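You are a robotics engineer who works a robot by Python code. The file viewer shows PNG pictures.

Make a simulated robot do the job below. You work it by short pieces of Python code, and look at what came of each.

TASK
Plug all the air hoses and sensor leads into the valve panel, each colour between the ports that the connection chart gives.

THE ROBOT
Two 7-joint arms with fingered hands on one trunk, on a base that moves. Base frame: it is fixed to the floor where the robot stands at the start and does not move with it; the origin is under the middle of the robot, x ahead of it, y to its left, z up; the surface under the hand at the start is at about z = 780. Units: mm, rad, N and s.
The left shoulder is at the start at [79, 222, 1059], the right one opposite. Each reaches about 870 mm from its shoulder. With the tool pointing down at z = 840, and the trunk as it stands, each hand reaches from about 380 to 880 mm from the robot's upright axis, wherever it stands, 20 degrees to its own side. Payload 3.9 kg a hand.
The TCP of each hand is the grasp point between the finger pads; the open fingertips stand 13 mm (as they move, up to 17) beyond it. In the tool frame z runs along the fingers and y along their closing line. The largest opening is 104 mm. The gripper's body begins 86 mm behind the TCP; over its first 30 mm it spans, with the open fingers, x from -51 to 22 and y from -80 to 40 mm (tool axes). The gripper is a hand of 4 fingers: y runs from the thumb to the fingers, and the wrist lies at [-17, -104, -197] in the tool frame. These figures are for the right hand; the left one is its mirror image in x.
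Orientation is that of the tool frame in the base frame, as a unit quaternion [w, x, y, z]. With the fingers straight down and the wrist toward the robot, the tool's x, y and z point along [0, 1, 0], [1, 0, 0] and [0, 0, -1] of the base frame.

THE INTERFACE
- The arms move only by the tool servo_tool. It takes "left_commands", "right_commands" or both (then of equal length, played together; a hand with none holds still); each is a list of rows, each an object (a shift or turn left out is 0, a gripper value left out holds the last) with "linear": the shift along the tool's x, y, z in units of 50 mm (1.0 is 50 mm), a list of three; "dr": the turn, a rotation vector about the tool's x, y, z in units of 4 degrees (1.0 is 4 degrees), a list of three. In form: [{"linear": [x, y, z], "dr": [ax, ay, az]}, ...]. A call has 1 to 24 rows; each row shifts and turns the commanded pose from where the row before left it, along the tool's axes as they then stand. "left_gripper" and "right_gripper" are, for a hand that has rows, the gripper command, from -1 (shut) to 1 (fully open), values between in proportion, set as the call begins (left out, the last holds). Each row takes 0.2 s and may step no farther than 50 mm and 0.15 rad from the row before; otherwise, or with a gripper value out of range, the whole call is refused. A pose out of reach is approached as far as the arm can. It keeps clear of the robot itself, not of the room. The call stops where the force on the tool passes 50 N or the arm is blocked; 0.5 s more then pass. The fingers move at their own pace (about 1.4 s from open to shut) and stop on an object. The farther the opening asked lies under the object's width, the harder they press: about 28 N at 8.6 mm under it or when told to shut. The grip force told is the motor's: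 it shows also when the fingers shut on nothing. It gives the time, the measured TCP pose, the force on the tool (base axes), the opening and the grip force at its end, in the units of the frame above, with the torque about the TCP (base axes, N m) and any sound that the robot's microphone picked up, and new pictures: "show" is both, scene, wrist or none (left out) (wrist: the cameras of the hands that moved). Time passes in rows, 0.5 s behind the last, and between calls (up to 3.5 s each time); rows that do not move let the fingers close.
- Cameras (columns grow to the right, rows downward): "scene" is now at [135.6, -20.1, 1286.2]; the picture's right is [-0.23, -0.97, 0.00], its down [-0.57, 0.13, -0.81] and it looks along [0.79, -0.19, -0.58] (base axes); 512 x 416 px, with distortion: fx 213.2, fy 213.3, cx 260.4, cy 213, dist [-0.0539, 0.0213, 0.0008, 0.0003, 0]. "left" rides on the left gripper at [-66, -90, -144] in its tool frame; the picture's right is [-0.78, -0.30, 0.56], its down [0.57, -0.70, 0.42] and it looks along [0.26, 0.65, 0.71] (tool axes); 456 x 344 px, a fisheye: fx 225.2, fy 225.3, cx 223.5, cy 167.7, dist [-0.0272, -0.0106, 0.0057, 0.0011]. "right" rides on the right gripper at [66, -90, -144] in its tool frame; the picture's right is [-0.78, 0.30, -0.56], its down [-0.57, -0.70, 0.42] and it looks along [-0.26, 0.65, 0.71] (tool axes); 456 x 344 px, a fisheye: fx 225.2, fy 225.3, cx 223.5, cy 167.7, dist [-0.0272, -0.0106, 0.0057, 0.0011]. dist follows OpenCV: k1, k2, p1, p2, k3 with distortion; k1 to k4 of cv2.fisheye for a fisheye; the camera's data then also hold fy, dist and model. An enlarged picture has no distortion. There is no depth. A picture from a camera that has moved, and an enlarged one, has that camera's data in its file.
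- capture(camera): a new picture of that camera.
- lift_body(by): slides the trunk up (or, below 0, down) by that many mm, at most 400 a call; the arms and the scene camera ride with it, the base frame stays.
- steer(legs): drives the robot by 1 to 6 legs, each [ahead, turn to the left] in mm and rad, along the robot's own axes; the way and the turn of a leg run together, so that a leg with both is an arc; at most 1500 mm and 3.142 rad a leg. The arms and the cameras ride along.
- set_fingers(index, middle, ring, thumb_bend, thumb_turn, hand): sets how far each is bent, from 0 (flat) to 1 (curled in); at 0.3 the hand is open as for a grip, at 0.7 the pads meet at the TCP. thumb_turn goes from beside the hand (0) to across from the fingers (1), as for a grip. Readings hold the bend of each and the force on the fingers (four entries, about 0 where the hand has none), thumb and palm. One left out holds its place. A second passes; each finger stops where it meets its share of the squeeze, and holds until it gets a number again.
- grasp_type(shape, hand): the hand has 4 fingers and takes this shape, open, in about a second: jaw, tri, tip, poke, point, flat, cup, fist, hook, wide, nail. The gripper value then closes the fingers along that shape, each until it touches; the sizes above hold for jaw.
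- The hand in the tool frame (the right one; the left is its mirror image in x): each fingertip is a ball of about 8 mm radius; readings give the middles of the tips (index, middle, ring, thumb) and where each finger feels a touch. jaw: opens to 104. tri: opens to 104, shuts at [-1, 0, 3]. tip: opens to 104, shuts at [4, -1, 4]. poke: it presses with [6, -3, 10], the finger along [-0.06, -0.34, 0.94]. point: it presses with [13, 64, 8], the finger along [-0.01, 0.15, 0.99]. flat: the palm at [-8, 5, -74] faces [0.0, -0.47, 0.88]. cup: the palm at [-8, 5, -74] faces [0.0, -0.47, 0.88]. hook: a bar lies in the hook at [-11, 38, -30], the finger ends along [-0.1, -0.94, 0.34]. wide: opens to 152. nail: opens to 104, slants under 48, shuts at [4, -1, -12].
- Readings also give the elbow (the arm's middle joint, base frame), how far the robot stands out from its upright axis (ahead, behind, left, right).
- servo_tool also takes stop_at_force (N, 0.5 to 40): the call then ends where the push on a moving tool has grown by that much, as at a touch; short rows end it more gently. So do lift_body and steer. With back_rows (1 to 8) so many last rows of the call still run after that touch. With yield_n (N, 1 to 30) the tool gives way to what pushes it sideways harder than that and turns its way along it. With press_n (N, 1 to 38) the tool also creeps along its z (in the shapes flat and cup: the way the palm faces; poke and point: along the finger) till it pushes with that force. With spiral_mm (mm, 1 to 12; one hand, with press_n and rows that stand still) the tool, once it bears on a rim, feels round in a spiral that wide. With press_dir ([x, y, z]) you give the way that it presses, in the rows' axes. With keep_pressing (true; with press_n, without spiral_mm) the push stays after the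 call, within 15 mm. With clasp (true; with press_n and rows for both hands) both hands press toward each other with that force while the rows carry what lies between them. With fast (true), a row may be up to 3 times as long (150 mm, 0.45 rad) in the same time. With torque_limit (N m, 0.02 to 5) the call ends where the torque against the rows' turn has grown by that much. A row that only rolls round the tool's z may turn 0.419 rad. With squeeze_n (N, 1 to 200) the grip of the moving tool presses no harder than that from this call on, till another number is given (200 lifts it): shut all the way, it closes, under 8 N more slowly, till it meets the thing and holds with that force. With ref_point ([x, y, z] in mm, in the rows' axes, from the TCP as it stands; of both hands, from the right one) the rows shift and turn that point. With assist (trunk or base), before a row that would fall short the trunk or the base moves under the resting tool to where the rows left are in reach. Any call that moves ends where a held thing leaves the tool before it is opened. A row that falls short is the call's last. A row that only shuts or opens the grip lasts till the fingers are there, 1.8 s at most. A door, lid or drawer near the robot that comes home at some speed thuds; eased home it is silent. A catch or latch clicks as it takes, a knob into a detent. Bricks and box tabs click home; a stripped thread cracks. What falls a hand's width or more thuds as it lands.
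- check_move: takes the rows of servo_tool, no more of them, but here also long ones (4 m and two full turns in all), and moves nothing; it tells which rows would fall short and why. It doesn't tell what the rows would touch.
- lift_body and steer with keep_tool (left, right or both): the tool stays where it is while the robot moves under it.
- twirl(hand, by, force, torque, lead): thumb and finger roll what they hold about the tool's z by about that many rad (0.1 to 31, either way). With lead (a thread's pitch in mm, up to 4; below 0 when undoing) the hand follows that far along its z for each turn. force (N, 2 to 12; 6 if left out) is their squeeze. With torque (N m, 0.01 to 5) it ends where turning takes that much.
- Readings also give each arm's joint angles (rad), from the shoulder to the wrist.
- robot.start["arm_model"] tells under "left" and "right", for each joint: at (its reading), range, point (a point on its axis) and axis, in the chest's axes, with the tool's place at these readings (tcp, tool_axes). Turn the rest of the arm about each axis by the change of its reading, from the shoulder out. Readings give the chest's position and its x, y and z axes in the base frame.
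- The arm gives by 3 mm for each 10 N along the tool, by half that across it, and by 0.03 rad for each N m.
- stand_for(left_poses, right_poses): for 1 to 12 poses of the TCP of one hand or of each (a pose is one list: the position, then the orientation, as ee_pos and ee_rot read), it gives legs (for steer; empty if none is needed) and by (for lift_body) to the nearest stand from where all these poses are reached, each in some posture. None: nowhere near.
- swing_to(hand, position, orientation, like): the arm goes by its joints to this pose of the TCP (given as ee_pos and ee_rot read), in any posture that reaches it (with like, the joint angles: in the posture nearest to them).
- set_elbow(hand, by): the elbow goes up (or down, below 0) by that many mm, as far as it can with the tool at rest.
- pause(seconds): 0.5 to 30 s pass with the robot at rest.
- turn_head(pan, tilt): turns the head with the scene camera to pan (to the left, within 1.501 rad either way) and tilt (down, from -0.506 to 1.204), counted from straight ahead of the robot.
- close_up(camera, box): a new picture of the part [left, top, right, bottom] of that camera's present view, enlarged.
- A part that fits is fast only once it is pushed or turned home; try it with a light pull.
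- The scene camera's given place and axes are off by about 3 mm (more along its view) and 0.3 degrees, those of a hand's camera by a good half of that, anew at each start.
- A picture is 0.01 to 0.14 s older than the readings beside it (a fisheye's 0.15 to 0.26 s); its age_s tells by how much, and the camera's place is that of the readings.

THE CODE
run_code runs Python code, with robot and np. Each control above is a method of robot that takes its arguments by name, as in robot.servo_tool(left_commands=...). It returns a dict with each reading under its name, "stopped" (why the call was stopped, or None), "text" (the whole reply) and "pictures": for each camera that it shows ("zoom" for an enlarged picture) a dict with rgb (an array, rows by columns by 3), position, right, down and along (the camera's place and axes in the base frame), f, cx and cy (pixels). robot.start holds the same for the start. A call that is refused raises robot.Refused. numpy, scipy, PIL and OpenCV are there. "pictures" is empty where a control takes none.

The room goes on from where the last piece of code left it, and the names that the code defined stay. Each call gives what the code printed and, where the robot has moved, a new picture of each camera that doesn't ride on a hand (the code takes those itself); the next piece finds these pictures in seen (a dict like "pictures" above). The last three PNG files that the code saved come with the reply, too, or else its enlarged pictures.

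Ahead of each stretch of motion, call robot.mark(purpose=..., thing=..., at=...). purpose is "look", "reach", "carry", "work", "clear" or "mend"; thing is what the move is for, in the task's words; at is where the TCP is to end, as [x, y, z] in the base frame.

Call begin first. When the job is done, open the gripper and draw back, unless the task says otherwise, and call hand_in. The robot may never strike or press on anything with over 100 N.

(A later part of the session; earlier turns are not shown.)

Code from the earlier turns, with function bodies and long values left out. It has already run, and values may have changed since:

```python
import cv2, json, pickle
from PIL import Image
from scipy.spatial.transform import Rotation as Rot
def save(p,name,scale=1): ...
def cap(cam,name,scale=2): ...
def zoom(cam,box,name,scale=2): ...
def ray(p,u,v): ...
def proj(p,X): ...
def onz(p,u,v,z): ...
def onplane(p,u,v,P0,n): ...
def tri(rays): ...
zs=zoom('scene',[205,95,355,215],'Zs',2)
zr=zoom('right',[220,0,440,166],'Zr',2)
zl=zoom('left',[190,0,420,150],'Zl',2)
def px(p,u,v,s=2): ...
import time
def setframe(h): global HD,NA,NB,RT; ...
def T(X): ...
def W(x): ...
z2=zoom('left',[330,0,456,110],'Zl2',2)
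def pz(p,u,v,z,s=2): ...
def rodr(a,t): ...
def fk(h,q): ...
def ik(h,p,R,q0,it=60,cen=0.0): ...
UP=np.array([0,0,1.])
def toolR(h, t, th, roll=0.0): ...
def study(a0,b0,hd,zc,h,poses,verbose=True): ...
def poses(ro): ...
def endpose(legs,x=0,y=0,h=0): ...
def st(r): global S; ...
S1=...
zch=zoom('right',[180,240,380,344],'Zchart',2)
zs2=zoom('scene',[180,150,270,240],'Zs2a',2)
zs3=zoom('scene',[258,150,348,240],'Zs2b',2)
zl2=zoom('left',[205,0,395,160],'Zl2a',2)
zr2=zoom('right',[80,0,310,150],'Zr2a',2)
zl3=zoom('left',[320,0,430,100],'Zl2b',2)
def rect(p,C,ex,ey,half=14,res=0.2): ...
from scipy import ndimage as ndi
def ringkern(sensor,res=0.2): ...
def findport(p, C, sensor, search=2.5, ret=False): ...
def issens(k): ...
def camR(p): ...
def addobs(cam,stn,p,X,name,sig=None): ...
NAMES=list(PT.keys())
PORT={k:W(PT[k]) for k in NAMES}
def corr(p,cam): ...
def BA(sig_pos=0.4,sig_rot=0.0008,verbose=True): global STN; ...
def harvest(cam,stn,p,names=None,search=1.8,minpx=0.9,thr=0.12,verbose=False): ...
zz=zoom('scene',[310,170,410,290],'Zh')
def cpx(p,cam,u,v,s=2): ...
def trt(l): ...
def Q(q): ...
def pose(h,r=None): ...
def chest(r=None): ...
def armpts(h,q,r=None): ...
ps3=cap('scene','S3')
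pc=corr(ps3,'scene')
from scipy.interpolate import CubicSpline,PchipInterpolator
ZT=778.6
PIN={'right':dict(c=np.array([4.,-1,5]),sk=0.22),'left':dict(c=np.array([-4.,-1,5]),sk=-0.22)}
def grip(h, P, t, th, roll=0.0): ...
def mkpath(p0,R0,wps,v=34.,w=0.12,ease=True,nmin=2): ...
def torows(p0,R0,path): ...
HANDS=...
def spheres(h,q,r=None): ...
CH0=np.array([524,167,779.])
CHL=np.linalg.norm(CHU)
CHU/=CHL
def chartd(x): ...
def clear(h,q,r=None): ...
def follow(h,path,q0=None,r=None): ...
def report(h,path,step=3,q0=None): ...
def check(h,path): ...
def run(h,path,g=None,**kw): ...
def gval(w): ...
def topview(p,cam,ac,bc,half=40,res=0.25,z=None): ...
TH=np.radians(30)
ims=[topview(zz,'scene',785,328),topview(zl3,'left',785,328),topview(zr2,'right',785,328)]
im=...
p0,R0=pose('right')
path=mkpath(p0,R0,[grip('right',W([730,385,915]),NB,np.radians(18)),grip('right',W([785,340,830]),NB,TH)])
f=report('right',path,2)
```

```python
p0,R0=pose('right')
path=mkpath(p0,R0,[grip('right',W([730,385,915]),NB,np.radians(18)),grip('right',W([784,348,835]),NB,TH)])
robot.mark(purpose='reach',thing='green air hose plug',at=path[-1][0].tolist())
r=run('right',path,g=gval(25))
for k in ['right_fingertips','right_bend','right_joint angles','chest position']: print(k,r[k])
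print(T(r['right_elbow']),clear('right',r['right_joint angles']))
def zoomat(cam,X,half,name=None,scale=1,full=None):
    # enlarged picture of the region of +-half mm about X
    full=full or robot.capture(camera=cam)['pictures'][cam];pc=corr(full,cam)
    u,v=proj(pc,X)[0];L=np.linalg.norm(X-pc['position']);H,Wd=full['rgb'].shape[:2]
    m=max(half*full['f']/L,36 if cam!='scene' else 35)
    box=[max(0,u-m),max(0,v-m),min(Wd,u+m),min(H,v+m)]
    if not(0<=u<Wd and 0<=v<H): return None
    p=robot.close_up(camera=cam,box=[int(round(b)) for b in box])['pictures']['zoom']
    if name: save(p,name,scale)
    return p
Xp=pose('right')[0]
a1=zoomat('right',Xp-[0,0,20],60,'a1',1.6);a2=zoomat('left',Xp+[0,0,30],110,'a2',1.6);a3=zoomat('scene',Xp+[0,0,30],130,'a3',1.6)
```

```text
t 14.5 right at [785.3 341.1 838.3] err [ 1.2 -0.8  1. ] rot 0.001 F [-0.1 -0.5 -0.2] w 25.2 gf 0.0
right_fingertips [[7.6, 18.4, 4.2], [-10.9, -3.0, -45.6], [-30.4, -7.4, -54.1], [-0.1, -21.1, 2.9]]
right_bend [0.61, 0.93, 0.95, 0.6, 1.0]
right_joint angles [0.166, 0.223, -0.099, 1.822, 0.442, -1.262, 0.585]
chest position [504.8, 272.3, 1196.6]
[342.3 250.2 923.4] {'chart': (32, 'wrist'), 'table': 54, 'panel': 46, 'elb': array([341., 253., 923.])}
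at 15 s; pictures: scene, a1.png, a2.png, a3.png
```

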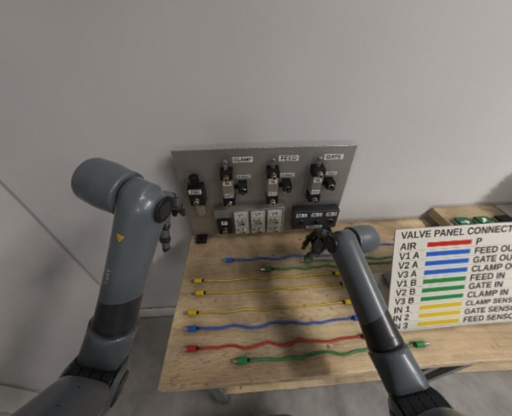

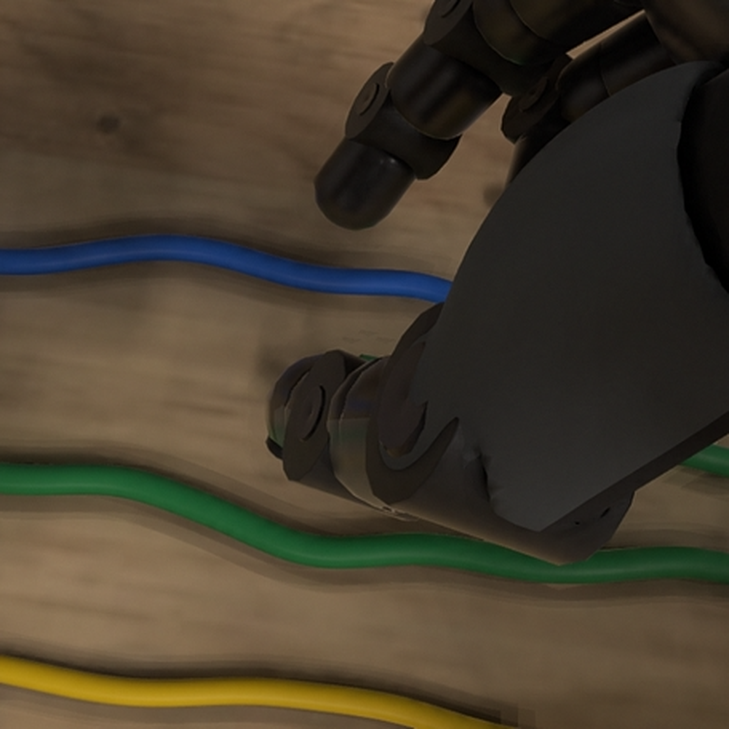

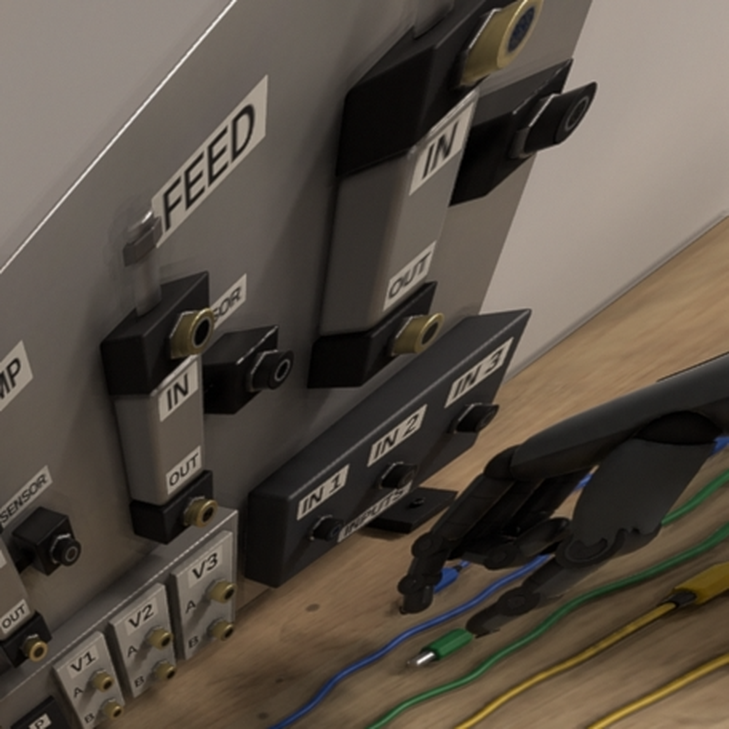

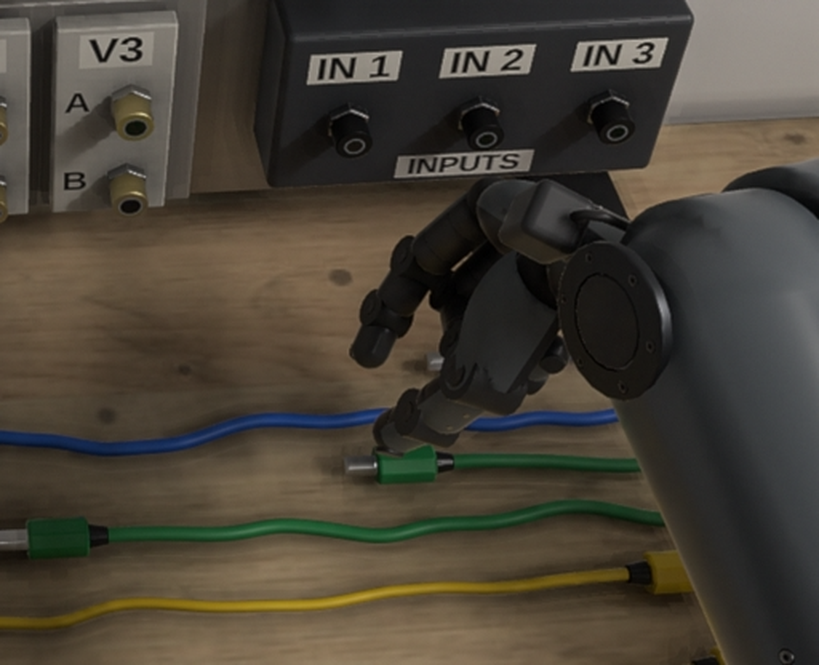

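```python
PIN['right']['c']=np.array([3.75,-1.3,3.8]);PIN['left']['c']=np.array([-3.75,-1.3,3.8])
def pinch(h,r=None):
    r=r or S;p,R=pose(h,r);ft=np.array(r[h+'_fingertips']);return p+R@(ft[0]+ft[3])/2
def tips(h,r=None):
    r=r or S;p,R=pose(h,r);ft=np.array(r[h+'_fingertips']);return T(p+ft@R.T)
p0,R0=pose('right')
path=mkpath(p0,R0,[grip('right',W([784.6,329,ZT+30]),NB,TH),grip('right',W([784.6,328,ZT+15]),NB,TH)],v=16)
report('right',path,0)
robot.mark(purpose='reach',thing='green air hose plug',at=grip('right',W([784.6,328,ZT+8]),NB,TH)[0].tolist())
r=run('right',path);print(tips('right'))
p0,R0=pose('right');pg=grip('right',W([784.6,328,ZT+6]),NB,TH)
path=mkpath(p0,R0,[pg],v=1.5,ease=False)
r=run('right',path,stop_at_force=3);print(tips('right'),r['right_finger forces']);print(r['text'])
Xp=pinch('right')
a1=zoomat('right',Xp,40,'a1',1.4);a2=zoomat('left',Xp,50,'a2',1.4);a3=zoomat('scene',Xp,50,'a3',1.4)
```

```text
4 [785. 323. 795.] [ 0.14  0.23 -0.08  1.72  0.48 -1.15  0.51] e0.0 {'chart': (25, 'wrist'), 'table': 10, 'panel': 45, 'elb': array([333., 250., 922.])}
min chart (22, 'wrist') table 10 panel 45 maxerr 0.0
t 15.9 right at [784.3 322.7 793.2] err [-0.7  0.1 -1.7] rot 0.001 F [ 0.3 -0.2  0. ] w 25.2 gf 0.0
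[[804.  327.8 791.3]
 [779.1 291.3 827.7]
 [770.5 271.4 826. ]
 [763.7 328.1 793. ]]
STOPPED: stopped in row 3 (right hand): the force on the tool changed by as much as was asked; the commanded pose now lies on the row's line, as far along as the tool got
t 17.1 right at [783.8 321.4 794.7] err [-1.3 -1.2  8.8] rot 0.001 F [-0.6 -0.1  0.3] w 25.2 gf 0.0
[[803.4 326.5 792.8]
 [778.5 290.  829.2]
 [770.  270.1 827.5]
 [763.2 326.8 794.5]] [0.0, 0.0, 0.0, 0.0, 0.0, 0.0]
time: 17.1
left_ee_pos: [1017.8, 64.2, 1049.5]
left_ee_rot: [0.0, 0.917, 0.4, 0.0]
left_force: [-0.2, -0.7, 0.2]
left_ft_torque: [0.0, 0.02, 0.02]
left_grip_width: 104.2
left_grip_force: 0.0
left_shape: jaw
left_bend: [0.3, 0.3, 0.3, 0.3, 0.98]
left_finger forces: [0.1, 0.0, 0.1, 0.0, 0.0, 0.0]
left_fingertips: [[-11.9, 59.0, 2.4], [11.8, 59.9, 3.9], [35.0, 59.9, -0.2], [0.1, -59.6, 1.2]]
left_joint angles: [0.442, 0.291, -0.166, 2.278, 0.209, -2.009, 0.438]
left_elbow: [869.2, 325.6, 958.9]
right_ee_pos: [800.0, -278.6, 794.7]
right_ee_rot: [-0.132, 0.919, 0.298, 0.223]
right_force: [-0.5, 0.3, 0.3]
right_ft_torque: [0.0, 0.0, -0.03]
right_grip_width: 25.2
right_grip_force: 0.0
right_shape: tip
right_bend: [0.61, 0.93, 0.95, 0.6, 1.0]
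right_finger forces: [0.0, 0.0, 0.0, 0.0, 0.0, 0.0]
right_fingertips: [[7.6, 18.4, 4.2], [-10.9, -3.0, -45.6], [-30.4, -7.4, -54.1], [-0.1, -21.1, 2.9]]
right_joint angles: [0.136, 0.232, -0.086, 1.724, 0.476, -1.154, 0.511]
right_elbow: [412.2, -33.1, 919.7]
right joints allow a turn about the tool's z of: [2.443, -1.92]
trunk travel left (down, up): [-649.0, 291.0]
robot x, y, heading: [502.1, 273.0, -0.75]
stands out: [640.0, 235.0, 354.0, 346.0]
chest position: [504.8, 272.3, 1196.5]
chest axes: [[0.7328, -0.6804, 0.0], [0.6804, 0.7328, 0.0], [0.0, 0.0, 1.0]]
head pan, tilt: [-0.051, 0.721]
stopped in row 3 (right hand): the force on the tool changed by as much as was asked; the commanded pose now lies on the row's line, as far along as the tool got
at 17 s; pictures: scene, a1.png, a2.png, a3.png
```

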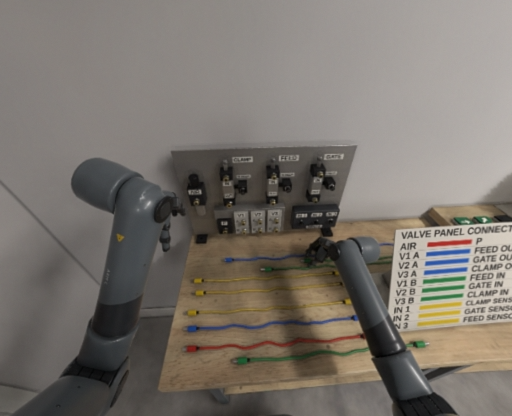

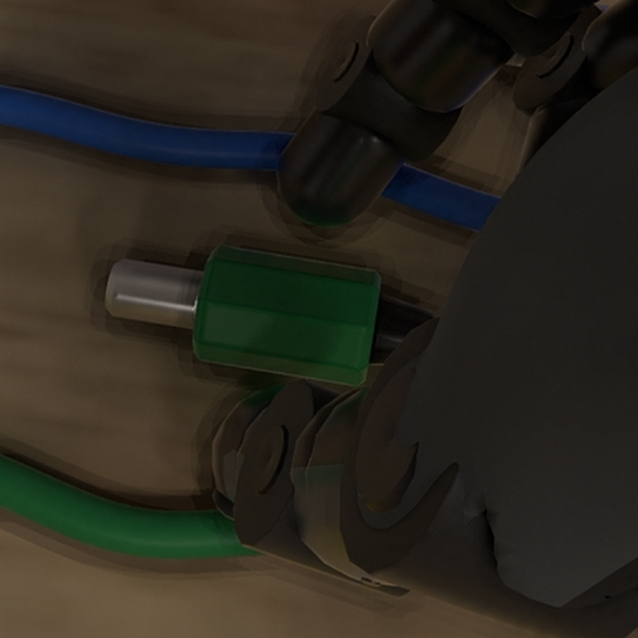

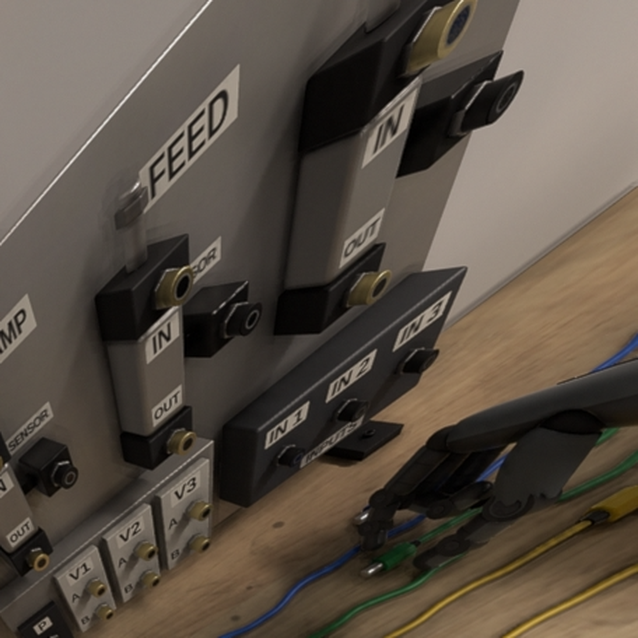

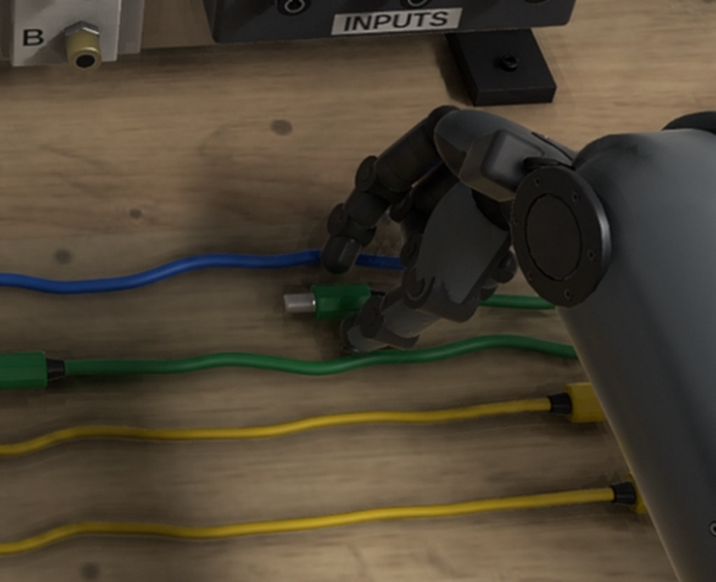

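```python
def gridview(p,cam,C,ex,ey,half=30,res=0.1,gain=2.0):
    im=rect(corr(p,cam),C,ex,ey,half=half,res=res);im=np.clip(im.astype(float)*gain,0,255).astype(np.uint8).copy();n=im.shape[0];c=(n-1)//2
    for k in range(-int(half//5),int(half//5)+1):
        for j in range(-int(half//5),int(half//5)+1):
            cv2.circle(im,(int(c+k*5/res),int(c+j*5/res)),2 if (k==0 or j==0) else 1,(255,255,0),-1)
    return im
C=W([784.6,334,ZT+7])
Image.fromarray(np.hstack([gridview(a1,'right',C,-NB,-NA,gain=2.6)[130:-130],gridview(a3,'scene',C,-NB,-NA)[130:-130]])).save('tv.png')
print(T(corr(a1,'right')['position']),T(corr(a3,'scene')['position']),a1['f'],a3['f'])
```

```text
[708.4 323.3 960.4] [ 333.1  531.5 1418.8] 954.5 1247.6
at 17 s; pictures: tv.png
```

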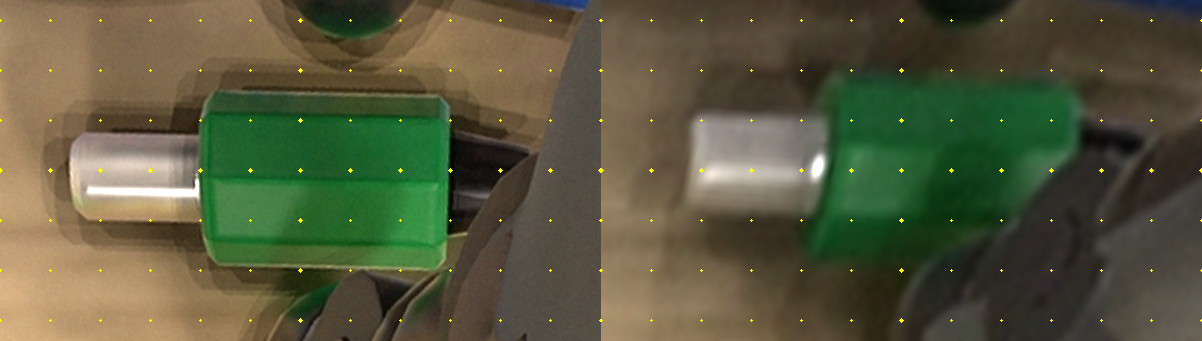

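```python
PIN['right']['sk']=0.24;PIN['left']['sk']=-0.24
p0,R0=pose('right');pg=grip('right',W([783.5,330,ZT+8.6]),NB,TH)
path=[(p0,R0)]+mkpath(p0,R0,[pg],v=2,ease=False)
r=run('right',path,g=gval(19),stop_at_force=6);print(tips('right'),r['right_finger forces'])
```

```text
STOPPED: stopped in row 4 (right hand): the force on the tool changed by as much as was asked; the commanded pose now lies on the row's line, as far along as the tool got
t 18.8 right at [784.6 321.8 795.9] err [ 0.8 -2.9  7.4] rot 0.014 F [-0.9 -0.2  1.2] w 13.4 gf 2.3
[[796.9 328.2 795.7]
 [778.6 286.6 835.8]
 [771.9 267.6 834. ]
 [771.9 326.3 795.6]] [0.8, 0.0, 0.0, 0.0, 1.2, 0.0]
at 19 s; pictures: scene
```

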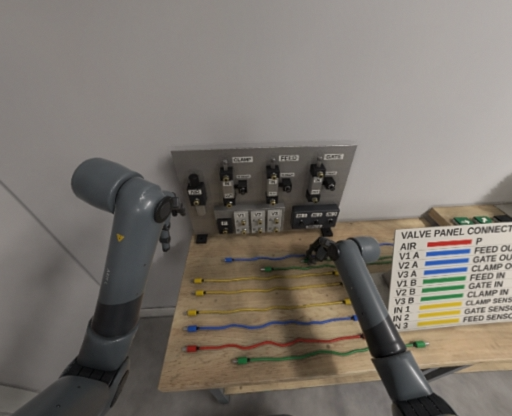

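```python
print(S['text'])
Xp=pinch('right')
a1=zoomat('right',Xp,30);a2=zoomat('left',Xp,30);a3=zoomat('scene',Xp,30)
def crop(p,cam,X,half,size=400,gain=1.6):
    pc=corr(p,cam);d=X-pc['position'];d/=np.linalg.norm(d)
    ex=np.cross(d,UP);ex/=np.linalg.norm(ex);ey=np.cross(d,ex)
    im=rect(pc,X,ex,ey,half=half,res=2*half/(size-1));return np.clip(255*(im/255.*gain)**0.85,0,255).astype(np.uint8).copy(),(X,ex,ey,half,size,pc['position'])
Image.fromarray(np.hstack([crop(a1,'right',Xp,32)[0],crop(a2,'left',Xp,40)[0],crop(a3,'scene',Xp,40)[0]])).save('tv.png')
```

```text
time: 18.8
left_ee_pos: [1017.6, 64.4, 1049.7]
left_ee_rot: [0.0, 0.917, 0.4, 0.0]
left_force: [0.5, -0.1, 0.4]
left_ft_torque: [0.01, 0.01, 0.01]
left_grip_width: 104.2
left_grip_force: 0.0
left_shape: jaw
left_bend: [0.3, 0.3, 0.3, 0.3, 0.98]
left_finger forces: [0.0, 0.0, 0.0, 0.0, 0.0, 0.1]
left_fingertips: [[-11.9, 59.0, 2.4], [11.8, 59.9, 3.9], [35.0, 59.9, -0.2], [0.1, -59.6, 1.2]]
left_joint angles: [0.442, 0.291, -0.166, 2.278, 0.209, -2.009, 0.436]
left_elbow: [867.4, 329.0, 958.8]
right_ee_pos: [800.9, -278.9, 795.9]
right_ee_rot: [-0.131, 0.92, 0.294, 0.224]
right_force: [-0.8, 0.4, 1.2]
right_ft_torque: [0.01, -0.03, 0.01]
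right_grip_width: 13.4
right_grip_force: 2.3
right_shape: tip
right_bend: [0.68, 0.97, 0.99, 0.66, 1.0]
right_finger forces: [0.8, 0.0, 0.0, 0.0, 1.2, 0.0]
right_fingertips: [[8.1, 10.7, 3.4], [-11.5, -3.3, -52.2], [-29.9, -5.9, -60.2], [0.8, -13.3, 2.5]]
right_touch: [[4.0, 6.7, 7.1], -, -, [-1.5, -6.9, 6.9]]
right_joint angles: [0.134, 0.229, -0.086, 1.73, 0.468, -1.154, 0.522]
right_elbow: [415.3, -35.0, 921.1]
right joints allow a turn about the tool's z of: [2.443, -2.094]
trunk travel left (down, up): [-649.0, 291.0]
robot x, y, heading: [502.1, 273.0, -0.75]
stands out: [635.0, 235.0, 354.0, 345.0]
chest position: [504.5, 272.6, 1196.6]
chest axes: [[0.7328, -0.6805, 0.0003], [0.6805, 0.7328, 0.0], [-0.0002, 0.0003, 1.0]]
head pan, tilt: [-0.051, 0.721]
stopped in row 4 (right hand): the force on the tool changed by as much as was asked; the commanded pose now lies on the row's line, as far along as the tool got
at 19 s; pictures: tv.png
```

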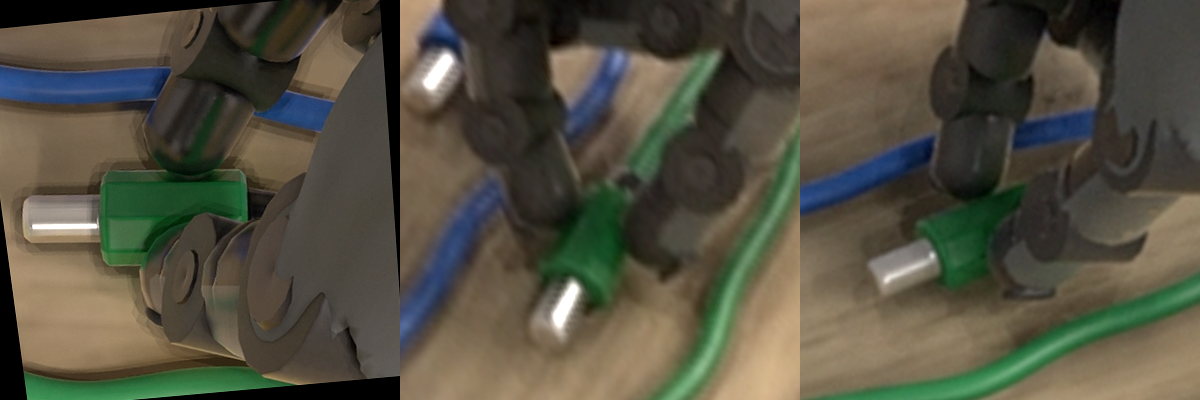

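```python
robot.mark(purpose='mend',thing='green air hose plug',at=pg[0].tolist())
r=st(robot.servo_tool(right_commands=[{}],right_gripper=gval(21)))
print(r['time'],r['right_grip_width'],r['right_bend'],r['right_fingertips'],r['right_finger forces']);print(tips('right'))
```

```text
20.1 20.8 [0.63, 0.94, 0.96, 0.62, 1.0] [[8.5, 16.8, 3.5], [-10.9, -2.6, -46.7], [-30.3, -6.5, -54.6], [-0.3, -18.5, 2.1]] [0.0, 0.0, 0.0, 0.1, 0.1, 0.0]
[[802.8 328.5 794.1]
 [779.3 290.8 830.2]
 [771.1 271.3 827.9]
 [766.4 327.3 794.9]]
at 20 s; pictures: scene
```

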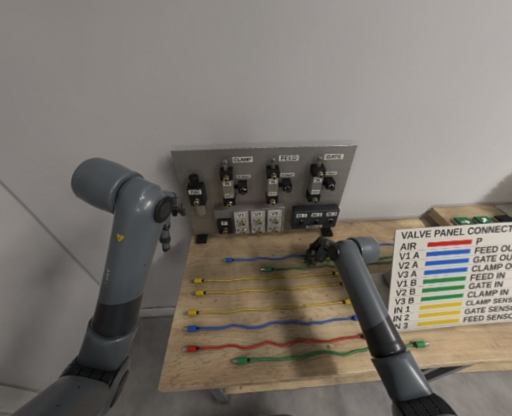

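```python
p0,R0=pose('right');pg=grip('right',W([783.7,329.5,ZT+9.3]),NB,TH)
robot.mark(purpose='reach',thing='green air hose plug',at=pg[0].tolist())
r=run('right',mkpath(p0,R0,[pg],v=2.5,ease=False)+[pg]);print(tips('right'),r['right_finger forces'],r.get('right_touch'),r['right_bend'])
```

```text
t 21.0 right at [783.2 323.3 791.2] err [-0.9 -0.9  2. ] rot 0.004 F [0.1 0.8 2. ] w 22.6 gf 0.1
[[801.5 328.8 790.2]
 [777.8 291.9 826.1]
 [770.4 272.5 824.1]
 [765.1 327.9 791.5]] [1.7, 0.0, 0.0, 0.0, 0.0, 0.0] [[4.2, 18.3, 12.7], None, None, None] [0.63, 0.93, 0.95, 0.61, 1.0]
at 21 s; pictures: scene
```

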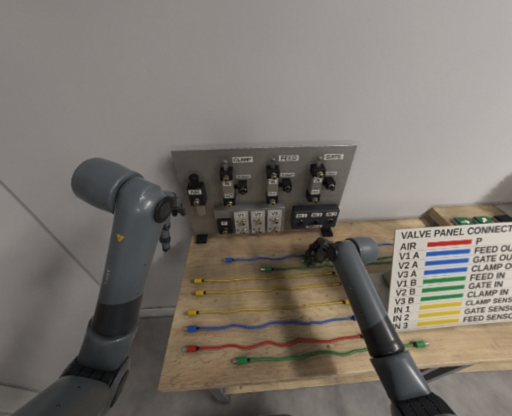

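```python
r=st(robot.servo_tool(right_commands=[{}],right_gripper=-1))
def hinfo(h):
    print('t',S['time'],'w',S[h+'_grip_width'],'gf',S[h+'_grip_force'],'ff',S[h+'_finger forces'],'F',T(S[h+'_force']),'tips',S[h+'_fingertips'][0],S[h+'_fingertips'][3],'touch',S.get(h+'_touch'))
hinfo('right');print(tips('right'))
def look(h,X=None,half=(32,40,40),name='tv',size=400):
    X=pinch(h) if X is None else X;o='left' if h=='right' else 'right';V={};ims=[]
    for cam,hf in zip((h,o,'scene'),half):
        p=zoomat(cam,X,hf) if hf else None
        if p is not None: V[cam]=p;ims.append(crop(p,cam,X,hf,size)[0])
    Image.fromarray(np.hstack(ims)).save(name+'.png');return V
V=look('right')
```

```text
t 22.3 w 8.7 gf 28.3 ff [24.8, 0.0, 0.0, 0.0, 23.2, 0.0] F [-0.1  0.9  6.5] tips [7.4, 6.6, 2.4] [-7.3, -11.6, 1.3] touch [[4.5, 3.4, 4.2], None, None, [-3.1, -7.1, 2.8]]
[[792.4 329.5 793.6]
 [779.2 289.6 832. ]
 [770.2 270.2 830.9]
 [771.2 320.3 789.7]]
at 22 s; pictures: scene, tv.png
```

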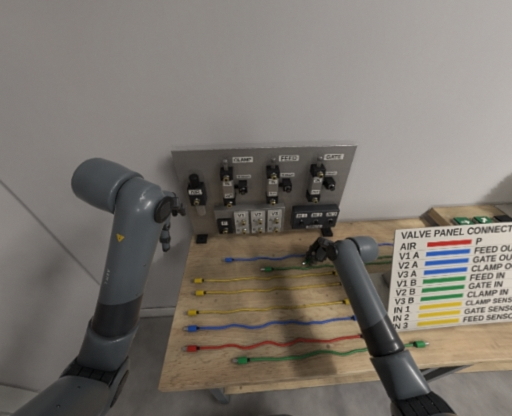

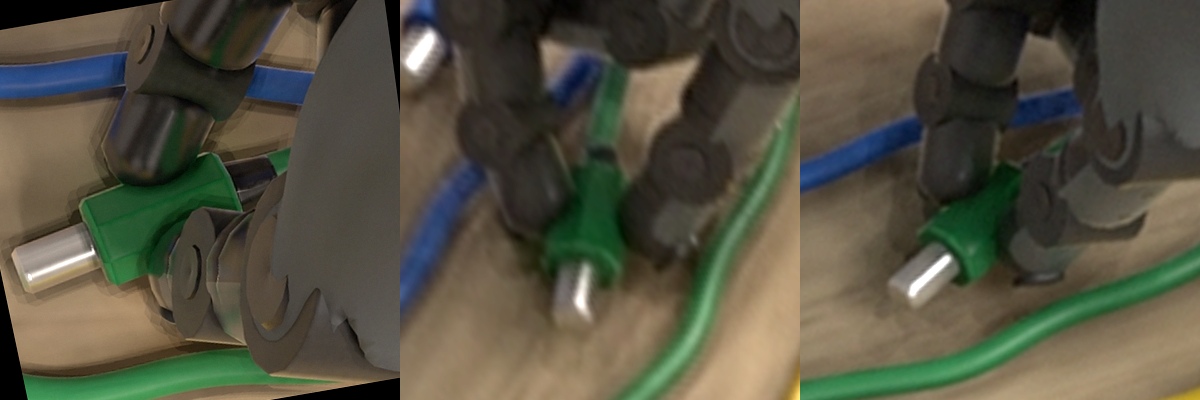

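```python
print(S['right_bend'])
robot.mark(purpose='mend',thing='green air hose plug',at=S['right_ee_pos'])
r=st(robot.servo_tool(right_commands=[{}],right_gripper=-1,squeeze_n=12));hinfo('right');print(S['right_bend'])
r=st(robot.set_fingers(thumb_turn=0.93,hand='right'));hinfo('right');print(S['right_bend']);print(tips('right'))
V=look('right')
```

```text
[0.71, 0.96, 0.98, 0.66, 1.0]
t 23.2 w 8.0 gf 13.5 ff [18.7, 0.1, 0.0, 0.1, 16.3, 0.0] F [0.4 0.  8.5] tips [6.6, 7.8, 3.0] [-3.0, -11.9, 2.2] touch [[5.1, 5.3, 4.3], None, None, [-1.2, -7.2, 3.6]]
[0.7, 1.0, 1.0, 0.65, 1.0]
t 24.2 w 8.4 gf 11.2 ff [11.3, 0.0, 0.0, 0.0, 10.4, 0.0] F [ 0.7 -1.   6.6] tips [8.0, 9.0, 4.6] [2.5, -12.6, 1.7] touch [[5.6, 6.0, 4.5], None, None, [1.7, -6.8, 4.8]]
[0.69, 1.0, 1.0, 0.66, 1.0]
[[794.5 329.7 791.6]
 [779.7 284.5 837.1]
 [771.7 266.5 834.4]
 [772.3 328.  794.1]]
at 24 s; pictures: scene, tv.png
```

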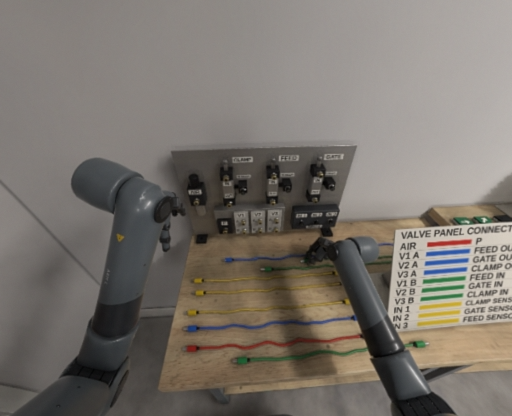

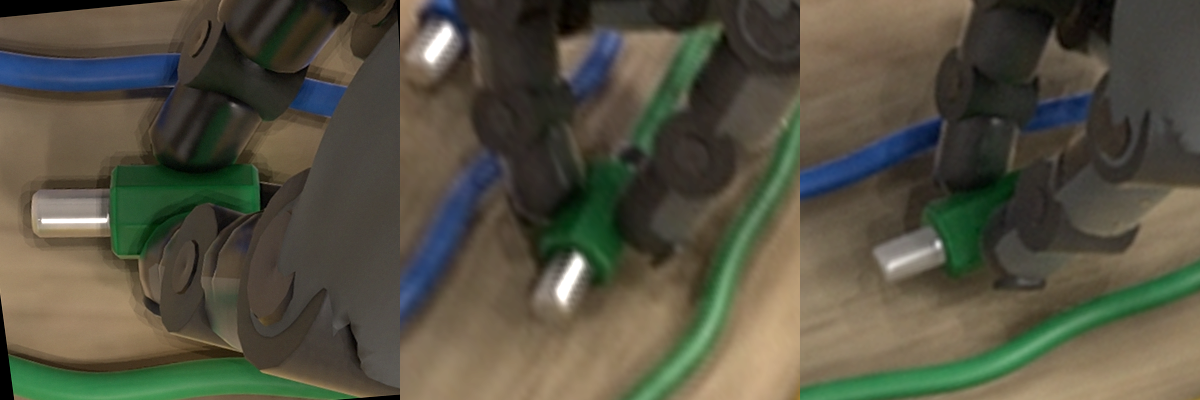

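```python
def touch(h,r=None):
    r=r or S;p,R=pose(h,r);return [None if t is None else T(p+R@np.array(t)) for t in r.get(h+'_touch',[])]
print(touch('right'),T(pose('right')[0]))
LB,LS,RB,RS=24.,13.,7.8,4.0
def perp(d):
    e1=np.cross(d,UP);e1/=np.linalg.norm(e1);return e1,np.cross(e1,d)
def contour(o,C,d,rs=RS):
    # silhouette points of stem and body seen from o; returns points, outward directions, part ids
    v=o-(C+d*18);v-=d*(v@d);v/=np.linalg.norm(v);n=np.cross(d,v);P=[];N=[];I=[]
    for sg in(1,-1):
        for s in np.linspace(14,23.5,8): P.append(C+d*s+sg*rs*n);N.append(sg*n);I.append(0)
        for s in np.linspace(-10,10.5,10): P.append(C+d*s+sg*RB*n);N.append(sg*n);I.append(1)
    fs=np.sign((o-C-d*25)@d) or 1
    for a in np.linspace(-1.1,1.1,9):
        rdir=np.sin(a)*n-fs*np.cos(a)*v
        P.append(C+d*24.8+(rs-0.6)*rdir);N.append(d+0.3*rdir);I.append(2)
    for a in np.r_[np.linspace(-1.4,-0.75,4),np.linspace(0.75,1.4,4)]:
        rdir=np.sin(a)*n-fs*np.cos(a)*v
        P.append(C+d*11.8+(RB-0.8)*rdir);N.append(d+0.3*rdir);I.append(3)
    return np.array(P),np.array(N),np.array(I)
def draw(im,fr,C,d,rs=RS,col=(255,255,0)):
    X,ex,ey,half,size,o=fr;nn=np.cross(ex,ey)
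    def m(P):
        P=np.atleast_2d(P);dd=P-o;Y=o+dd*(((X-o)@nn)/(dd@nn))[:,None]-X
        return (np.c_[Y@ex,Y@ey]+half)/(2*half)*(size-1)
    P,N,I=contour(o,C,d,rs)
    for u,v in m(P): cv2.circle(im,(int(u*8),int(v*8)),8,col,-1,cv2.LINE_AA,3)
    return m
def fitplug(V,C0,d0,rs=RS,prior=(3,3,3,0.15,0.15),fix=None,wts=None,starts=60,seed=0):
    e1,e2=perp(d0);data=[]
    for cam,p in V.items():
        pc=corr(p,cam.split('_')[0]);o=pc['position'];dd=C0+8*d0-o;L=np.linalg.norm(dd);dd/=L;ex=np.cross(dd,UP);ex/=np.linalg.norm(ex);ey=np.cross(dd,ex)
        res=0.15;half=36;X=C0+8*d0
        im=rect(pc,X,ex,ey,half=half,res=res).astype(np.float32);im=np.log(im+12)
        y=im.mean(2,keepdims=True);im=np.concatenate([y,2.0*(im-y)],2)
        G=[]
        for sg in (max(0.8,0.8*L/p['f']),max(0.25,0.6*L/p['f'])):
            gx=ndi.gaussian_filter(im,(sg/res,sg/res,0),order=(0,1,0));gy=ndi.gaussian_filter(im,(sg/res,sg/res,0),order=(1,0,0))
            G.append(np.concatenate([gx,gy],2)*sg/res*2.5)
        data.append((o,X,ex,ey,dd,half,res,G,(wts or {}).get(cam,1.0)))
    pr=np.array(prior,float)
    def unpack(x):
        x=x*pr;d=d0+x[3]*e1+x[4]*e2;return C0+x[0]*d0+x[1]*e1+x[2]*e2,d/np.linalg.norm(d)
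    def score(x,lv,each=False):
        C,d=unpack(x);out=[]
        for o,X,ex,ey,nn,half,res,G,w in data:
            P,N,I=contour(o,C,d,rs);D=P-o;Y=o+D*(((X-o)@nn)/(D@nn))[:,None]-X
            u=(Y@ex+half)/res;v=(Y@ey+half)/res;n2=np.c_[N@ex,N@ey];n2/=np.linalg.norm(n2,axis=1,keepdims=True)+1e-9
            u=np.clip(u,0,G[lv].shape[1]-2);v=np.clip(v,0,G[lv].shape[0]-2);i=v.astype(int);j=u.astype(int);fu=(u-j)[:,None];fv=(v-i)[:,None];g=G[lv]
            g=g[i,j]*(1-fu)*(1-fv)+g[i,j+1]*fu*(1-fv)+g[i+1,j]*(1-fu)*fv+g[i+1,j+1]*fu*fv
            gn=np.linalg.norm(g[:,:4]*n2[:,:1]+g[:,4:]*n2[:,1:],axis=1)
            out.append(w*(np.tanh(gn/0.6)*np.array([1.3,0.8,1,1])[I]).mean())
        return out if each else -sum(out)+0.01*(x@x)
    from scipy.optimize import minimize
    rng=np.random.default_rng(seed);X0=np.r_[np.zeros((1,5)),rng.normal(size=(starts*10,5))*0.7];sc=[score(x,0) for x in X0];best=None
    for i in np.argsort(sc)[:4]:
        s=minimize(score,X0[i],args=(0,),method='Nelder-Mead',options=dict(initial_simplex=np.r_[X0[i][None],X0[i]+0.25*np.eye(5)],xatol=0.02,fatol=1e-3))
        s=minimize(score,s.x,args=(1,),method='Nelder-Mead',options=dict(initial_simplex=np.r_[s.x[None],s.x+0.1*np.eye(5)],xatol=0.005,fatol=1e-4))
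        if best is None or s.fun<best.fun: best=s
    C,d=unpack(best.x);return C,d,np.round(score(best.x,1,True),2)
def show(V,C,d,rs=RS,half=30,size=360,extra=None,name='tv'):
    ims=[]
    for cam,p in V.items():
        im,fr=crop(p,cam.split('_')[0],C+d*10 if extra is None else (C+d*10+extra)/2,half,size);m=draw(im,fr,C,d,rs)
        if extra is not None:
            for u,v in m([extra+4.2*(np.cos(a)*NB+np.sin(a)*UP) for a in np.linspace(0,6.28,12,endpoint=False)]): cv2.circle(im,(int(u*8),int(v*8)),8,(255,0,255),-1,cv2.LINE_AA,3)
        ims.append(im)
    Image.fromarray(np.hstack(ims)).save(name+'.png')
t0=time.time();C,d,sc=fitplug(V,W([783.5,330,787]),NB);print(T(C),np.array2string(T(d),precision=3),sc,time.time()-t0)
show(V,C,d)
```

```text
[array([791.1, 328.2, 790.9]), None, None, array([777.7, 327.7, 790.3])] [783.9 322.5 792.8]
[783.2 331.1 787.8] [-0.057  0.998  0.026] [0.6 0.7 0.4] 6.429506778717041
at 24 s; pictures: tv.png
```

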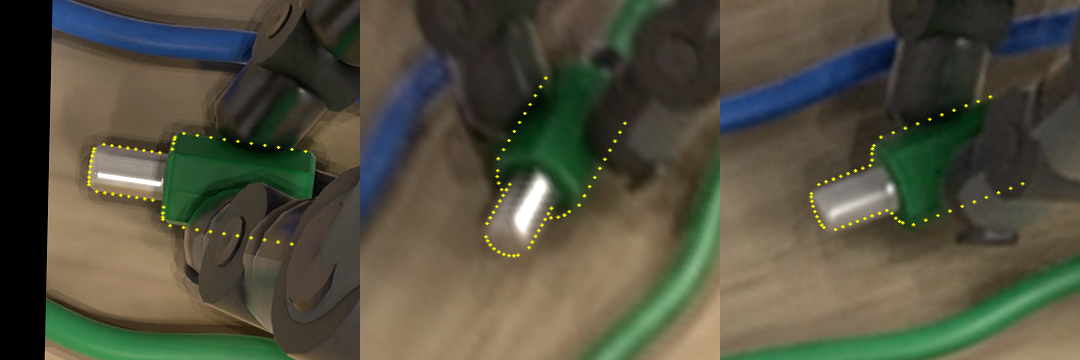

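```python
ZT=780.
def inhand(h,C,d,r=None):
    p,R=pose(h,r);return R.T@(C-p),R.T@d
HOLD={'right':inhand('right',C,d)};print(HOLD)
def place(h,Cw,dw,roll=0.0,hold=None):
    # tool pose that puts the held plug's centre at Cw, its axis along dw
    c,dl=hold or HOLD[h];dw=np.array(dw,float)/np.linalg.norm(dw)
    yl=np.array([np.sin(PIN[h]['sk']),np.cos(PIN[h]['sk']),0]);yl-=dl*(yl@dl);yl/=np.linalg.norm(yl)
    yw=np.cross(dw,UP)*(1 if h=='right' else -1);yw/=np.linalg.norm(yw);yw=rodr(dw,roll)@yw
    R=np.stack([dw,yw,np.cross(dw,yw)],1)@np.stack([dl,yl,np.cross(dl,yl)],1).T
    return np.array(Cw,float)-R@c,R
def dirw(yaw,pitch=0):
    y=np.radians(yaw);p=np.radians(pitch);return W([np.cos(y)*np.cos(p),np.sin(y)*np.cos(p),np.sin(p)])
def resample(p0,R0,wps,n,**kw):
    for v in np.linspace(46,1,120):
        pa=mkpath(p0,R0,wps,v=v,w=v/34*0.12,**kw)
        if len(pa)>=n: break
    return pa[:n-1]+[pa[-1]] if len(pa)>n else pa
def run2(paths,g={},**kw):
    n=max(len(x) for x in paths.values());rows={h:torows(*pose(h),pa)+[{}]*(n-len(pa)) for h,pa in paths.items()}
    for i in range(0,n,24):
        a={h+'_commands':rows[h][i:i+24] for h in rows}
        if i==0: a.update({h+'_gripper':v for h,v in g.items()})
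        r=st(robot.servo_tool(**a,**kw))
        if r['stopped']: break
    for h,pa in paths.items():
        p,R=pose(h);print('t',r['time'],h,'at',T(p),'err',T(p-pa[-1][0]),'rot %.3f'%Rot.from_matrix(R.T@pa[-1][1]).magnitude(),'F',T(r[h+'_force']),'w',r[h+'_grip_width'],'gf',r[h+'_grip_force'])
    return r
AX=np.array([1,-0.004,0])@RT.T;AX/=np.linalg.norm(AX)
pR=mkpath(*pose('right'),[place('right',W([783,345,820]),dirw(90)),place('right',W([783,480,865]),dirw(80)),place('right',W([790,610,880]),dirw(50),0.1)],v=32)
pL=mkpath(*pose('left'),[grip('left',W([760,810,930]),-NB,np.radians(35)),grip('left',W([800,820,805]),-NB,np.radians(60))],v=32)
fR=report('right',pR,4);fL=report('left',pL,4);print(check('right',pR),check('left',pL))
for ro in (0,0.3,0.6):
    pp=mkpath(*pR[-1],[place('right',PORT['V1 B']-AX*45,AX,ro),place('right',PORT['V1 B']-AX*12,AX,ro)]);report('right',pp,0,q0=fR[-1][0]);print(check('right',pR+pp))
```

```text
{'right': (array([ 4.6, -1.8,  8.6]), array([ 0.8, -0.3,  0.5]))}
0 [784. 328. 810.] [ 0.14  0.21 -0.1   1.77  0.4  -1.2   0.59] e0.0 {'chart': (31, 'wrist'), 'table': 25, 'panel': 47, 'elb': array([333., 255., 920.])}
4 [782. 429. 862.] [ 0.17  0.04 -0.3   1.87  0.02 -1.32  0.92] e0.0 {'chart': (143, 'wrist'), 'table': 78, 'panel': 50, 'elb': array([342., 311., 916.])}
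8 [783. 545. 881.] [ 0.27 -0.22 -0.49  1.66 -0.41 -1.43  1.39] e0.0 {'chart': (248, 'fore'), 'table': 96, 'panel': 54, 'elb': array([360., 392., 932.])}
11 [785. 603. 885.] [ 0.39 -0.39 -0.51  1.4  -0.6  -1.54  1.76] e0.0 {'chart': (284, 'fore'), 'table': 98, 'panel': 60, 'elb': array([379., 442., 961.])}
min chart (31, 'wrist') table 25 panel 47 maxerr 0.0
0 [ 722.  735. 1040.] [ 0.41  0.28 -0.11  2.27  0.23 -1.98  0.44] e0.0 {'chart': (507, 'hand'), 'table': 112, 'panel': 110, 'elb': array([425., 820., 952.])}
4 [749. 804. 965.] [ 0.26  0.15  0.25  2.11  0.43 -1.75  0.44] e0.0 {'chart': (600, 'fore'), 'table': 89, 'panel': 81, 'elb': array([382., 803., 929.])}
8 [781. 823. 866.] [ 0.26  0.09  0.48  1.73  0.73 -1.53  0.28] e0.0 {'chart': (589, 'fore'), 'table': 65, 'panel': 49, 'elb': array([379., 792., 926.])}
11 [800. 825. 803.] [ 0.34  0.13  0.58  1.38  0.92 -1.42  0.12] e0.0 {'chart': (596, 'fore'), 'table': -7, 'panel': 30, 'elb': array([399., 802., 936.])}
min chart (507, 'hand') table -7 panel 30 maxerr 0.0
every row is in reach every row is in reach
13 [862. 553. 850.] [ 1.26 -0.4  -0.54  0.17 -0.09 -1.58  2.85] e12.6 {'chart': (307, 'fore'), 'table': 66, 'panel': -14, 'elb': array([ 495.,  490., 1113.])}
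min chart (277, 'fore') table 65 panel -14 maxerr 12.6
right hand would fall short: row 24 (row 24: the arm would meet the robot's body; short by 3.0 mm and 0.0 rad; the last pose is in reach with the trunk moved by -200.0 mm; with assist the robot looks for a place from which the rows are in reach)
13 [862. 552. 850.] [ 0.89 -0.37 -0.22  0.78 -0.4  -1.65  2.67] e0.0 {'chart': (264, 'fore'), 'table': 59, 'panel': -10, 'elb': array([ 473.,  451., 1036.])}
min chart (264, 'fore') table 59 panel -10 maxerr 0.1
every row is in reach
14 [862. 551. 849.] [ 0.75 -0.35 -0.12  1.04 -0.27 -1.6   2.56] e0.0 {'chart': (254, 'fore'), 'table': 52, 'panel': -9, 'elb': array([ 456.,  437., 1008.])}
min chart (254, 'fore') table 52 panel -9 maxerr 0.0
every row is in reach
at 24 s; pictures: scene
```

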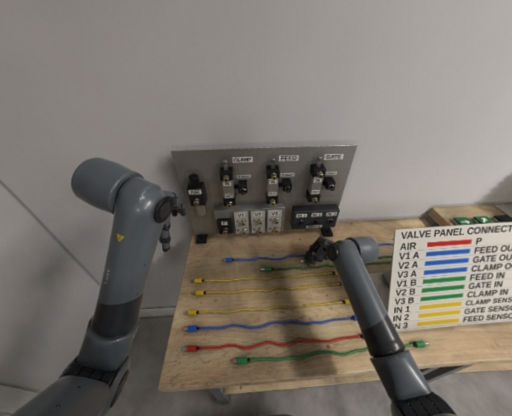

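```python
DONE={}
HANDS=[((12,30,-20),10),((12,30,-65),14),((-33,30,-27),10),((-31,0,-27),10),((-11,30,-19),10),((-38,22,-68),14),((-13,-5,-95),36),((0,-28,-20),11),((0,-45,-45),14),((0,-50,-70),18),((-17,-60,-140),42),((68,-95,-150),17)]
def handclear(h,p,R,skip=None):
    sg=1 if h=='right' else -1;best=(99,'')
    for i,(c,rad) in enumerate(HANDS):
        x=T(p+R@(np.array(c)*[sg,1,1]))
        if 896-x[0]-rad<best[0]: best=(896-x[0]-rad,'block/%d'%i)
        for k,X in PORT.items():
            X=T(X);a0=X[0]-(36 if k in DONE else 0)
            dr=max(0,np.hypot(*(x[1:]-X[1:]))-9.5);da=max(0,a0-x[0]);dd=np.hypot(dr,da)-rad
            if dd<best[0]: best=(dd,k+'/%d'%i)
    return round(best[0],1),best[1]
for ro in np.arange(0.2,1.3,0.15):
    p,R=place('right',PORT['V1 B']-AX*12,AX,ro);print(round(ro,2),T(p+R@[68,-95,-150]).round(),handclear('right',p,R))
pR=mkpath(*pose('right'),[place('right',W([783,345,820]),dirw(90)),place('right',W([783,480,865]),dirw(80)),place('right',W([790,610,880]),dirw(55),0.25)],v=32)
pL=mkpath(*pose('left'),[grip('left',W([760,810,930]),-NB,np.radians(35)),grip('left',W([795,825,815]),-NB,np.radians(58))],v=32)
print(check('right',pR),check('left',pL))
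robot.mark(purpose='carry',thing='green air hose plug to V1 B',at=pR[-1][0].tolist())
r=run2({'right':pR,'left':pL},g={'left':gval(24)});hinfo('right')
def measure(h,rs=RS,cams=None,prior=(3,3,3,0.15,0.15),extra=None,half=30):
    p,R=pose(h);C0=p+R@HOLD[h][0];d0=R@HOLD[h][1];V={}
    for cam in (cams or (h,'left' if h=='right' else 'right','scene')):
        z=zoomat(cam,C0+10*d0,32)
        if z is not None: V[cam]=z
    C,d,sc=fitplug(V,C0,d0,rs,prior);show(V,C,d,rs,extra=extra,half=half)
    c,dl=inhand(h,C,d);print('plug',T(C),np.array2string(T(d),precision=3),'in hand',c,np.array2string(dl,precision=3),'score',sc,list(V))
    return V,C,d
V,C,d=measure('right');_=cap('left','L4',1.5)
```

```text
0.2 [ 873.  592. 1036.] (np.float64(6.2), 'block/11')
0.35 [ 873.  563. 1039.] (np.float64(-3.1), 'CLAMP SENSOR/11')
0.5 [ 873.  534. 1038.] (np.float64(-4.1), 'CLAMP SENSOR/11')
0.65 [ 872.  505. 1033.] (np.float64(6.6), 'block/11')
0.8 [ 872.  477. 1024.] (np.float64(6.7), 'block/11')
0.95 [ 872.  452. 1011.] (np.float64(6.8), 'block/11')
1.1 [872. 428. 993.] (np.float64(4.2), 'FEED OUT/11')
1.25 [872. 407. 973.] (np.float64(6.9), 'block/11')
every row is in reach every row is in reach
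STOPPED: stopped in row 3 (right hand): the held thing left the tool; the commanded pose is now the measured one
t 25.2 right at [783.2 333.1 816.1] err [  -3.2 -269.1  -68.9] rot 0.656 F [ 0.  -0.4 -0.3] w 0.1 gf 0.2
t 25.2 left at [ 726.8  742.4 1032.2] err [-68.5 -87.9 218.5] rot 0.911 F [ 0.5 -0.1 -0.8] w 46.8 gf 0.0
t 25.2 w 0.1 gf 0.2 ff [0.0, 0.1, 0.1, 0.0, 0.0, 0.0] F [ 0.  -0.4 -0.3] tips [7.2, 4.6, 2.6] [9.1, -8.1, 0.2] touch None
plug [785.3 338.1 809.6] [0.189 0.974 0.129] in hand [1.8 1.4 8.2] [ 0.93  -0.092  0.357] score [0.3 0.4 0.4] ['right', 'left', 'scene']
at 26 s; pictures: scene, tv.png, L4.png
```

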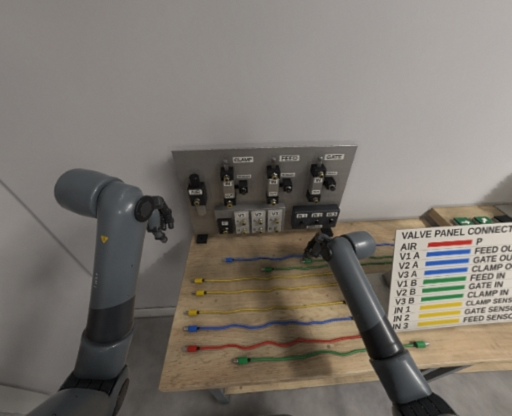

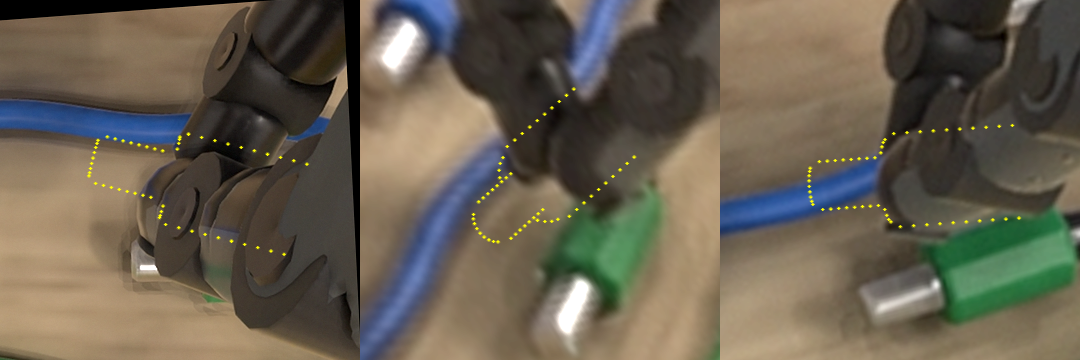

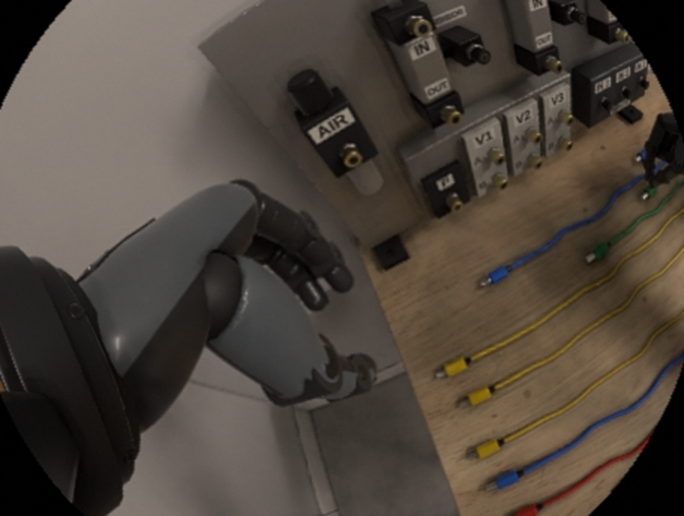

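```python
robot.mark(purpose='mend',thing='green air hose plug',at=W([783,325,792]).tolist())
r=st(robot.set_fingers(index=0.62,thumb_bend=0.61,thumb_turn=0.935,hand='right'));hinfo('right');print(S['right_bend'],S['right_fingertips'])
def ontable(C0,d0,cams=('right','left','scene'),rs=RS,prior=(4,4,0.5,0.2,0.02),half=30):
    V={}
    for cam in cams:
        z=zoomat(cam,C0+6*d0,36)
        if z is not None: V[cam]=z
    C,d,sc=fitplug(V,C0,d0,rs,prior);show(V,C,d,rs,half=half)
    print('plug',T(C),'yaw %.1f'%np.degrees(np.arctan2(T(d)[1],T(d)[0])),'pitch %.1f'%np.degrees(np.arcsin(d[2])),sc,list(V));return C,d
C,d=ontable(W([783,331,787.5]),NB)
```

```text
t 26.7 w 24.5 gf 0.0 ff [0.0, 0.1, 0.0, 0.1, 0.0, 0.0] F [ 0.4 -0.3  0.4] tips [7.9, 18.0, 4.4] [9.4, -22.9, 2.9] touch None
[0.62, 1.0, 1.0, 0.6, 0.95] [[7.9, 18.0, 4.4], [-11.6, -1.6, -57.3], [-30.0, -5.3, -63.9], [9.4, -22.9, 2.9]]
plug [781.8 331.6 787.8] yaw 93.6 pitch 0.6 [0.2 0.7 0.4] ['right', 'left', 'scene']
at 27 s; pictures: scene, tv.png
```

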